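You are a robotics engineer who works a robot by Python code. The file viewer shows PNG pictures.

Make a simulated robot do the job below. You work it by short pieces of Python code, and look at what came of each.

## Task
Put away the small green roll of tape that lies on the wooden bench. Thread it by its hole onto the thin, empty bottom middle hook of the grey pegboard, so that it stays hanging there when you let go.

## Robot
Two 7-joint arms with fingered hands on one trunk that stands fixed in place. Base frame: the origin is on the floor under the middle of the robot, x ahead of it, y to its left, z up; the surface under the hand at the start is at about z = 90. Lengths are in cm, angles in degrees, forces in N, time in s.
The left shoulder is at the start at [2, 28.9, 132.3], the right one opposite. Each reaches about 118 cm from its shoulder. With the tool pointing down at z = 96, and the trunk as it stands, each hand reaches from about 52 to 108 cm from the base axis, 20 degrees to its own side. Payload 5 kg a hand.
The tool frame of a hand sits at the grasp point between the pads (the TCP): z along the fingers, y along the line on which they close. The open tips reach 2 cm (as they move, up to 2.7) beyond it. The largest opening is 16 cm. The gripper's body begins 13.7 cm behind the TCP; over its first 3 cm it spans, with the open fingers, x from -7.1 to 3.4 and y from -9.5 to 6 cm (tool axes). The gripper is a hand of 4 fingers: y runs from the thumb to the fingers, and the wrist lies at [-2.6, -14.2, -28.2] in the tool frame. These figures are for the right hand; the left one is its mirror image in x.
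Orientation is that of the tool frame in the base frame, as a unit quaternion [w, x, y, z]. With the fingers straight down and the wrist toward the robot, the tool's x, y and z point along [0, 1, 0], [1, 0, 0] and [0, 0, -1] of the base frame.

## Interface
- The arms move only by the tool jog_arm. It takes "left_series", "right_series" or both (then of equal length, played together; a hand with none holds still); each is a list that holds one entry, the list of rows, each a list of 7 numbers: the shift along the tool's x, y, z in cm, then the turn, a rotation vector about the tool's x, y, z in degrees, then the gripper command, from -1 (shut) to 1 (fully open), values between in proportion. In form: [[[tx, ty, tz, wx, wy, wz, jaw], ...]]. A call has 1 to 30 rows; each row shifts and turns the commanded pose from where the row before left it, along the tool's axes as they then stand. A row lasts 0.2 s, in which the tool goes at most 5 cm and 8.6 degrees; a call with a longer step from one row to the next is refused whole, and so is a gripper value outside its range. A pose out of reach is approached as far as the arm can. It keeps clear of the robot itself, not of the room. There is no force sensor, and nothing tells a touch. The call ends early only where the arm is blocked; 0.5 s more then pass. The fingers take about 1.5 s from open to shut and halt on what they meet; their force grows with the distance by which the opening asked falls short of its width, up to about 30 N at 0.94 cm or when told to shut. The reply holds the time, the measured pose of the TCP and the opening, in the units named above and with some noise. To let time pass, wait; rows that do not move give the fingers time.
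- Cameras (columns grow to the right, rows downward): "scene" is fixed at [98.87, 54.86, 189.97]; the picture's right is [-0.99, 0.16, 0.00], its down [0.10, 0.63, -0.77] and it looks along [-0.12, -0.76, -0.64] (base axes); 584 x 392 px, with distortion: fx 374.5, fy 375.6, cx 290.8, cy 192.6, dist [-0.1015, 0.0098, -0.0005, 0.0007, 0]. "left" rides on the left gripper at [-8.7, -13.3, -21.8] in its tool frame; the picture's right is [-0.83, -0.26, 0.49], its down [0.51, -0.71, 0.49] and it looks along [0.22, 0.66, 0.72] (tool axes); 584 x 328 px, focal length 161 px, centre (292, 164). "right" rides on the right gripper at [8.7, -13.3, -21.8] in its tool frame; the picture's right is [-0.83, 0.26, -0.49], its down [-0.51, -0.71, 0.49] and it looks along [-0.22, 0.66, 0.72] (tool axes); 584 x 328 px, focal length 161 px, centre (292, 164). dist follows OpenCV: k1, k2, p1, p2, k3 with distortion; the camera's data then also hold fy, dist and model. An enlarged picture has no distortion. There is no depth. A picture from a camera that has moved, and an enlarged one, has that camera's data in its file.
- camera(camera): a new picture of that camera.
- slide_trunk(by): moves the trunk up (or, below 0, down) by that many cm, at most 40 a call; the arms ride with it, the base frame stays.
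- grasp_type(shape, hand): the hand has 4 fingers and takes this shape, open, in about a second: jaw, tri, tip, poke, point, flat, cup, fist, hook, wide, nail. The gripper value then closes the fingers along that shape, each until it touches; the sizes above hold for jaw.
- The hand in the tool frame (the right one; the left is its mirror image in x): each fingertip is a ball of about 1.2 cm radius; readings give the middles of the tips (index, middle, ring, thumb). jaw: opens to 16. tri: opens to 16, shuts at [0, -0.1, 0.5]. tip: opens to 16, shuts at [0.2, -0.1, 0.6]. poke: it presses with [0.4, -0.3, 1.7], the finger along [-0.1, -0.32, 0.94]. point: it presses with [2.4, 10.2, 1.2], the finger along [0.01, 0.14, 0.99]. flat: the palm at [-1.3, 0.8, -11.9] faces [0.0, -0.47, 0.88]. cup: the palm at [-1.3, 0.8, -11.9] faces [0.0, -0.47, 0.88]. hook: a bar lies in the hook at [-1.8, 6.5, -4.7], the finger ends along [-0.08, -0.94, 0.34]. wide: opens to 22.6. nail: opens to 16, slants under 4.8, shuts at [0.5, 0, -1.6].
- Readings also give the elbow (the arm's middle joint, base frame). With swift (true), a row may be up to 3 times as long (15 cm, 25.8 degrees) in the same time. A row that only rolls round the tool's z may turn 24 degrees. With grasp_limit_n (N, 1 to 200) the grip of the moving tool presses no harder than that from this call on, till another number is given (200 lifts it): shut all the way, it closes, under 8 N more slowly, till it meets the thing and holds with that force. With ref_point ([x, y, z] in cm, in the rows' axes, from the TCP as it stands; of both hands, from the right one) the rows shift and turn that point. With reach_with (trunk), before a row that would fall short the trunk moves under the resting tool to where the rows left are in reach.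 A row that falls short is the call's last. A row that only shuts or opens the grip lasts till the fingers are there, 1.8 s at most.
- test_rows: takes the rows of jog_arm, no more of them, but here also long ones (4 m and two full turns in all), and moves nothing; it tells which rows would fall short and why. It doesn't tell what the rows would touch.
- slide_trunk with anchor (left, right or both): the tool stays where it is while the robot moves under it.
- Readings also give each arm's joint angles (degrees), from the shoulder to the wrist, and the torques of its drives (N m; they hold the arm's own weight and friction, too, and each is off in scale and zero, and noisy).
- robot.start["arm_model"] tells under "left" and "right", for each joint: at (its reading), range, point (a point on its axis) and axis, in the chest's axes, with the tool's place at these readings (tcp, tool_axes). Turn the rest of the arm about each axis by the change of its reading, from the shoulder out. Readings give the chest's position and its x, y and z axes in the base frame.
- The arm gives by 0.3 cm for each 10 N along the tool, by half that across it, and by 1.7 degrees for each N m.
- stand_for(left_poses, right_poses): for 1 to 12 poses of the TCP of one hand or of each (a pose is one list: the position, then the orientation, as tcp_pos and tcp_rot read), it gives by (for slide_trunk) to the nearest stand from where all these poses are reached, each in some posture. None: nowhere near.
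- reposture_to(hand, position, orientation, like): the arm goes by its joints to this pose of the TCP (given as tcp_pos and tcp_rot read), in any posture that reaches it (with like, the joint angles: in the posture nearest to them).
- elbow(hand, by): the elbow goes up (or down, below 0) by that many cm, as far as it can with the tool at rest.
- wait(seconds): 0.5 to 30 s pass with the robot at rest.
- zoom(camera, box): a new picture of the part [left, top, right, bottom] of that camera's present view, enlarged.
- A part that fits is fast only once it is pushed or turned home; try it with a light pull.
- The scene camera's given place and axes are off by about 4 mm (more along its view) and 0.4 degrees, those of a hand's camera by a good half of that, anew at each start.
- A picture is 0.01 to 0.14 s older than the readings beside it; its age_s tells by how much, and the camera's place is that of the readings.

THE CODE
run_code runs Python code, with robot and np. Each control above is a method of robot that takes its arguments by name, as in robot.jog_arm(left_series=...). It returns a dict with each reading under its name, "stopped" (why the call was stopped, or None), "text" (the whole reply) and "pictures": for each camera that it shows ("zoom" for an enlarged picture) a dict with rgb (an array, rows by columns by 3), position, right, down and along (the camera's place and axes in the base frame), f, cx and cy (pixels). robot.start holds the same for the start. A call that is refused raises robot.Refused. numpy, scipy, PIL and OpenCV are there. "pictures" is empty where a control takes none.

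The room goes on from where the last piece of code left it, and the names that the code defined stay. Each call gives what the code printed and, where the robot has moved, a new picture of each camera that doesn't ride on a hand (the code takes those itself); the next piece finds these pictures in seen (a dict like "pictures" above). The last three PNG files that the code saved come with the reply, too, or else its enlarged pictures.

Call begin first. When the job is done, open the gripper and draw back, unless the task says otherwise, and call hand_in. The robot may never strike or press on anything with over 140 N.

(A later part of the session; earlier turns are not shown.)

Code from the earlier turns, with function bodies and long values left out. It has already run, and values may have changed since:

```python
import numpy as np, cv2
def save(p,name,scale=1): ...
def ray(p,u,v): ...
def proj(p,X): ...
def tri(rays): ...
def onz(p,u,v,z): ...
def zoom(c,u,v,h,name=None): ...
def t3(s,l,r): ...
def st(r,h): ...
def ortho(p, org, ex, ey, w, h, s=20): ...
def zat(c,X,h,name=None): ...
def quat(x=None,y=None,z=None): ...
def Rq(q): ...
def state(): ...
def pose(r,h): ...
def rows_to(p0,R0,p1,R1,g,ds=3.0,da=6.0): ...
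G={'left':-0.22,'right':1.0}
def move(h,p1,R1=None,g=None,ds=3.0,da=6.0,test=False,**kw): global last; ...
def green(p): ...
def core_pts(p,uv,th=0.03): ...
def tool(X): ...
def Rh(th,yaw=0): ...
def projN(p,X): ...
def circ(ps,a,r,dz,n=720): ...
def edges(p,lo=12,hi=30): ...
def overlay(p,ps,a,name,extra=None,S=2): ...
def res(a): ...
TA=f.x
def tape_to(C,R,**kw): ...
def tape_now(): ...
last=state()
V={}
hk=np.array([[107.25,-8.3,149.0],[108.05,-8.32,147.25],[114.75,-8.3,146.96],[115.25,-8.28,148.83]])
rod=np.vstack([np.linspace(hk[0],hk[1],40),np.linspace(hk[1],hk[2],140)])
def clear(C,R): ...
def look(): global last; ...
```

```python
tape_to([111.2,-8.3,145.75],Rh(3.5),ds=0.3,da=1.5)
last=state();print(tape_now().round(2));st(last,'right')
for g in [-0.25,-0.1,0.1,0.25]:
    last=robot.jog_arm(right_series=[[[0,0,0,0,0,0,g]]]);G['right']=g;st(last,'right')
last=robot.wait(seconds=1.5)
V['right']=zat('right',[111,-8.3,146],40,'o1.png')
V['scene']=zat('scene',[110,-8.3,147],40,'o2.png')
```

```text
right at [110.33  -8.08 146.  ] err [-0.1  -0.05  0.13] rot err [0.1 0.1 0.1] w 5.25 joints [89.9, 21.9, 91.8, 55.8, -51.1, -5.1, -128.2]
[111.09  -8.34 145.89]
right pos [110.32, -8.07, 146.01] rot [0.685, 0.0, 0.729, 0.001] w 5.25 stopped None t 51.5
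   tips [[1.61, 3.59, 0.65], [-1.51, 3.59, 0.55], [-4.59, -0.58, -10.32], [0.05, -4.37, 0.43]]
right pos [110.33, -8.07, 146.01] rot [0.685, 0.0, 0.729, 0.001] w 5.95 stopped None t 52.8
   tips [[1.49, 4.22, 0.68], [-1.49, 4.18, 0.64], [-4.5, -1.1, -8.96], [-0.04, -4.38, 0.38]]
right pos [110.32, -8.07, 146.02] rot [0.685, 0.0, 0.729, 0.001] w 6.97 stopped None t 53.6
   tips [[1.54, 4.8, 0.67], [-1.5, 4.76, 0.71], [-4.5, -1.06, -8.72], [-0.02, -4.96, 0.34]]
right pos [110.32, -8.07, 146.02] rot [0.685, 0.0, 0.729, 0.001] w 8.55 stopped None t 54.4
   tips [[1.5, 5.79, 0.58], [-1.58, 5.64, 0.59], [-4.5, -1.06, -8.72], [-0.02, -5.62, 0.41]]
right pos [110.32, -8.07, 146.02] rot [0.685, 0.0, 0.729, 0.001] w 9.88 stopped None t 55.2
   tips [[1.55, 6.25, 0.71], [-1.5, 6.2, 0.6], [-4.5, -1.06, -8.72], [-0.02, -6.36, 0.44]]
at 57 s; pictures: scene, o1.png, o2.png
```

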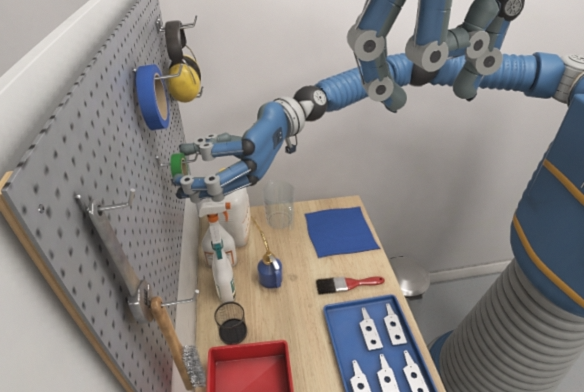

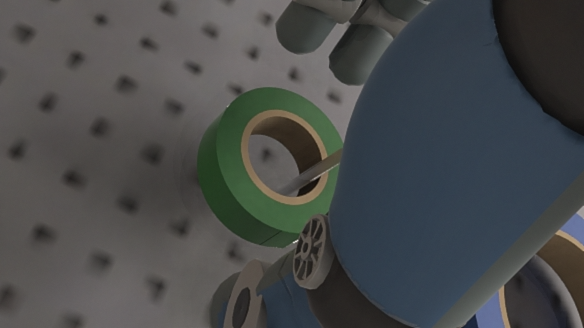

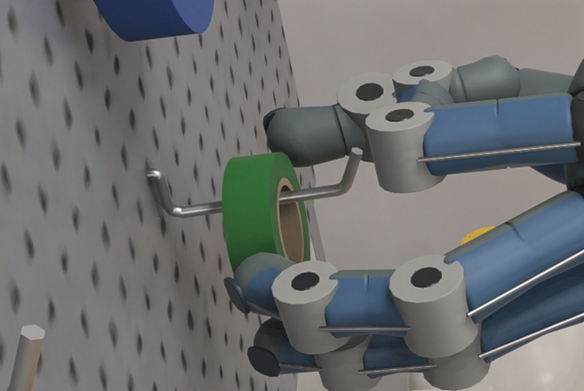

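```python
p,R=pose(last,'right')
move('right',p+[-8,0,0],R,ds=1.0)
move('right',p+[-22,-4,0],R,ds=2.5)
last=robot.jog_arm(right_series=[[[0,0,0,0,0,0,1]]]);G['right']=1
last=robot.wait(seconds=5);st(last,'right')
zat('right',[111,-8.3,147],35,'o1.png')
zat('scene',[110,-8.3,150],50,'o2.png')
save(robot.camera(camera='left')['pictures']['left'],'left.png',2)
```

```text
right at [102.45  -8.22 145.87] err [ 0.13 -0.15 -0.15] rot err [ 0.1 -0.2 -0.5] w 9.92 joints [105.2, 28.8, 65.3, 77.7, -38.6, 13.3, -121.4]
right at [ 88.32 -12.08 146.09] err [ 0.   -0.01  0.07] rot err [-0.2  0.4 -0.2] w 9.92 joints [118.5, 40.9, 53.1, 106.2, -27.6, 25.7, -129.8]
right pos [88.36, -11.96, 146.17] rot [0.683, -0.001, 0.731, -0.001] w 15.04 stopped None t 72.8
   tips [[1.58, 9.21, 0.54], [-1.52, 9.18, 0.64], [-4.5, -1.06, -8.72], [0.02, -9.29, 0.36]]
at 73 s; pictures: scene, o1.png, o2.png, left.png
```

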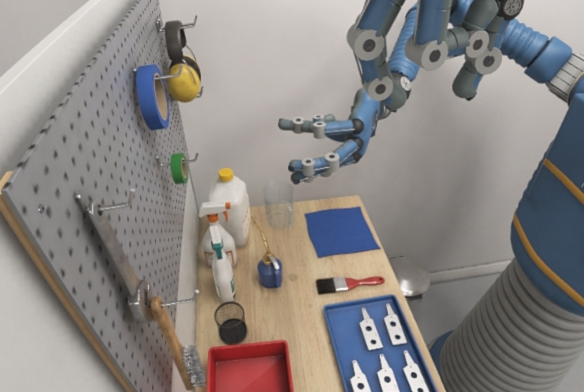

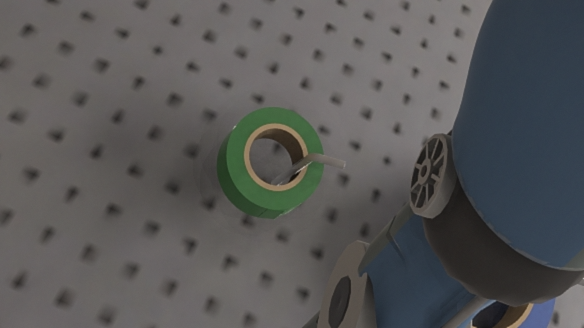

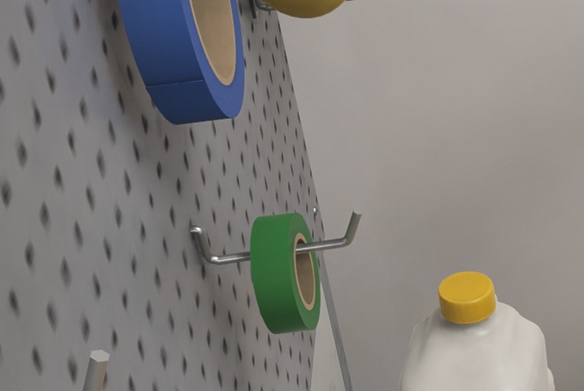

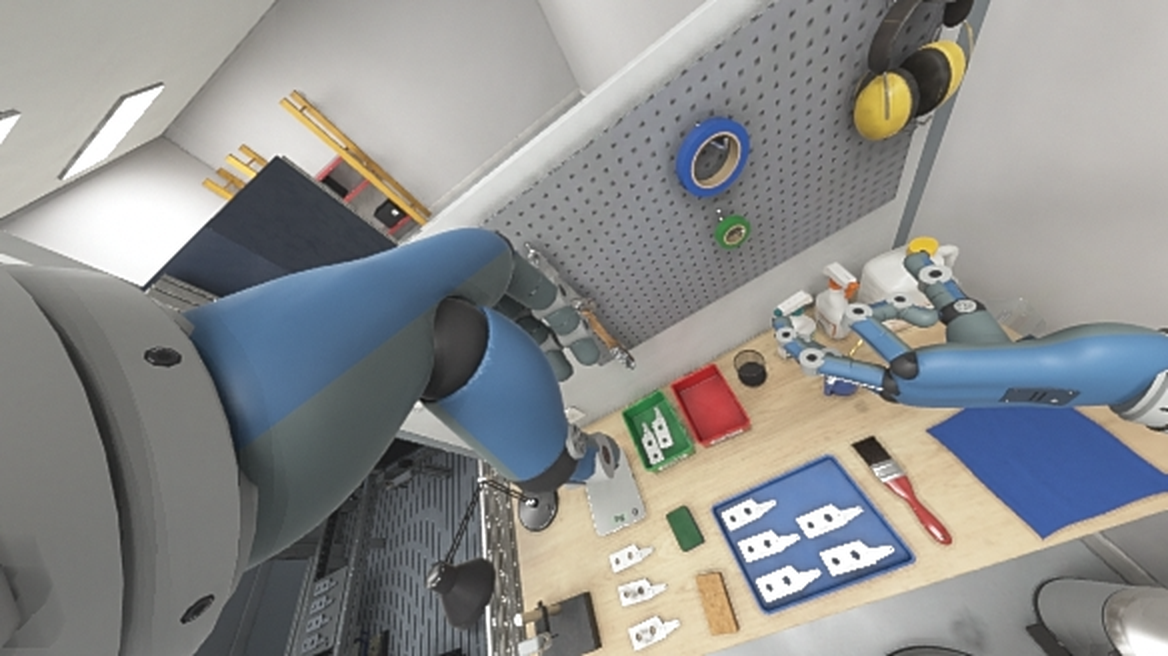

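```python
last=robot.jog_arm(left_series=[[[0,0,0,0,0,0,1]]])
for i in range(4):
    last=robot.wait(seconds=1.3)
    q=zat('scene',[111,-8.3,146],20,'o2.png');v,u=np.nonzero(green(q)>0.06);print(u.mean().round(1),v.mean().round(1))
st(last,'left');st(last,'right')
```

```text
264.3 220.1
264.3 220.0
264.3 220.1
264.3 220.1
left pos [78.75, 20.53, 173.54] rot [-0.001, 0.707, 0.707, -0.001] w 15.81 stopped None t 82.7
   tips [[-1.51, 9.13, 0.54], [1.56, 9.25, 0.67], [4.49, -1.09, -8.7], [-0.08, -9.25, 0.3]]
right pos [88.36, -11.96, 146.18] rot [0.683, -0.001, 0.731, -0.001] w 15.04 stopped None t 82.7
   tips [[1.58, 9.21, 0.54], [-1.52, 9.18, 0.64], [-4.5, -1.06, -8.72], [0.02, -9.29, 0.36]]
at 83 s; pictures: scene, o2.png
```

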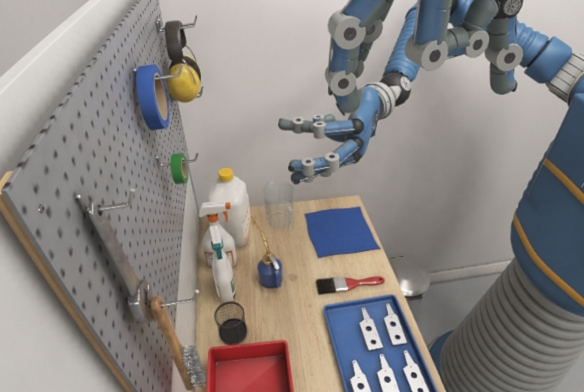

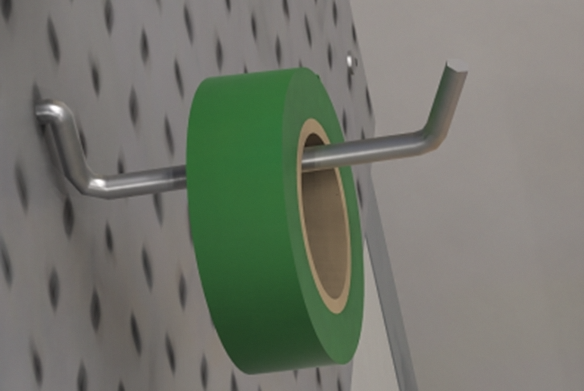

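Request:
hand_in()

```text
Handed in.
```

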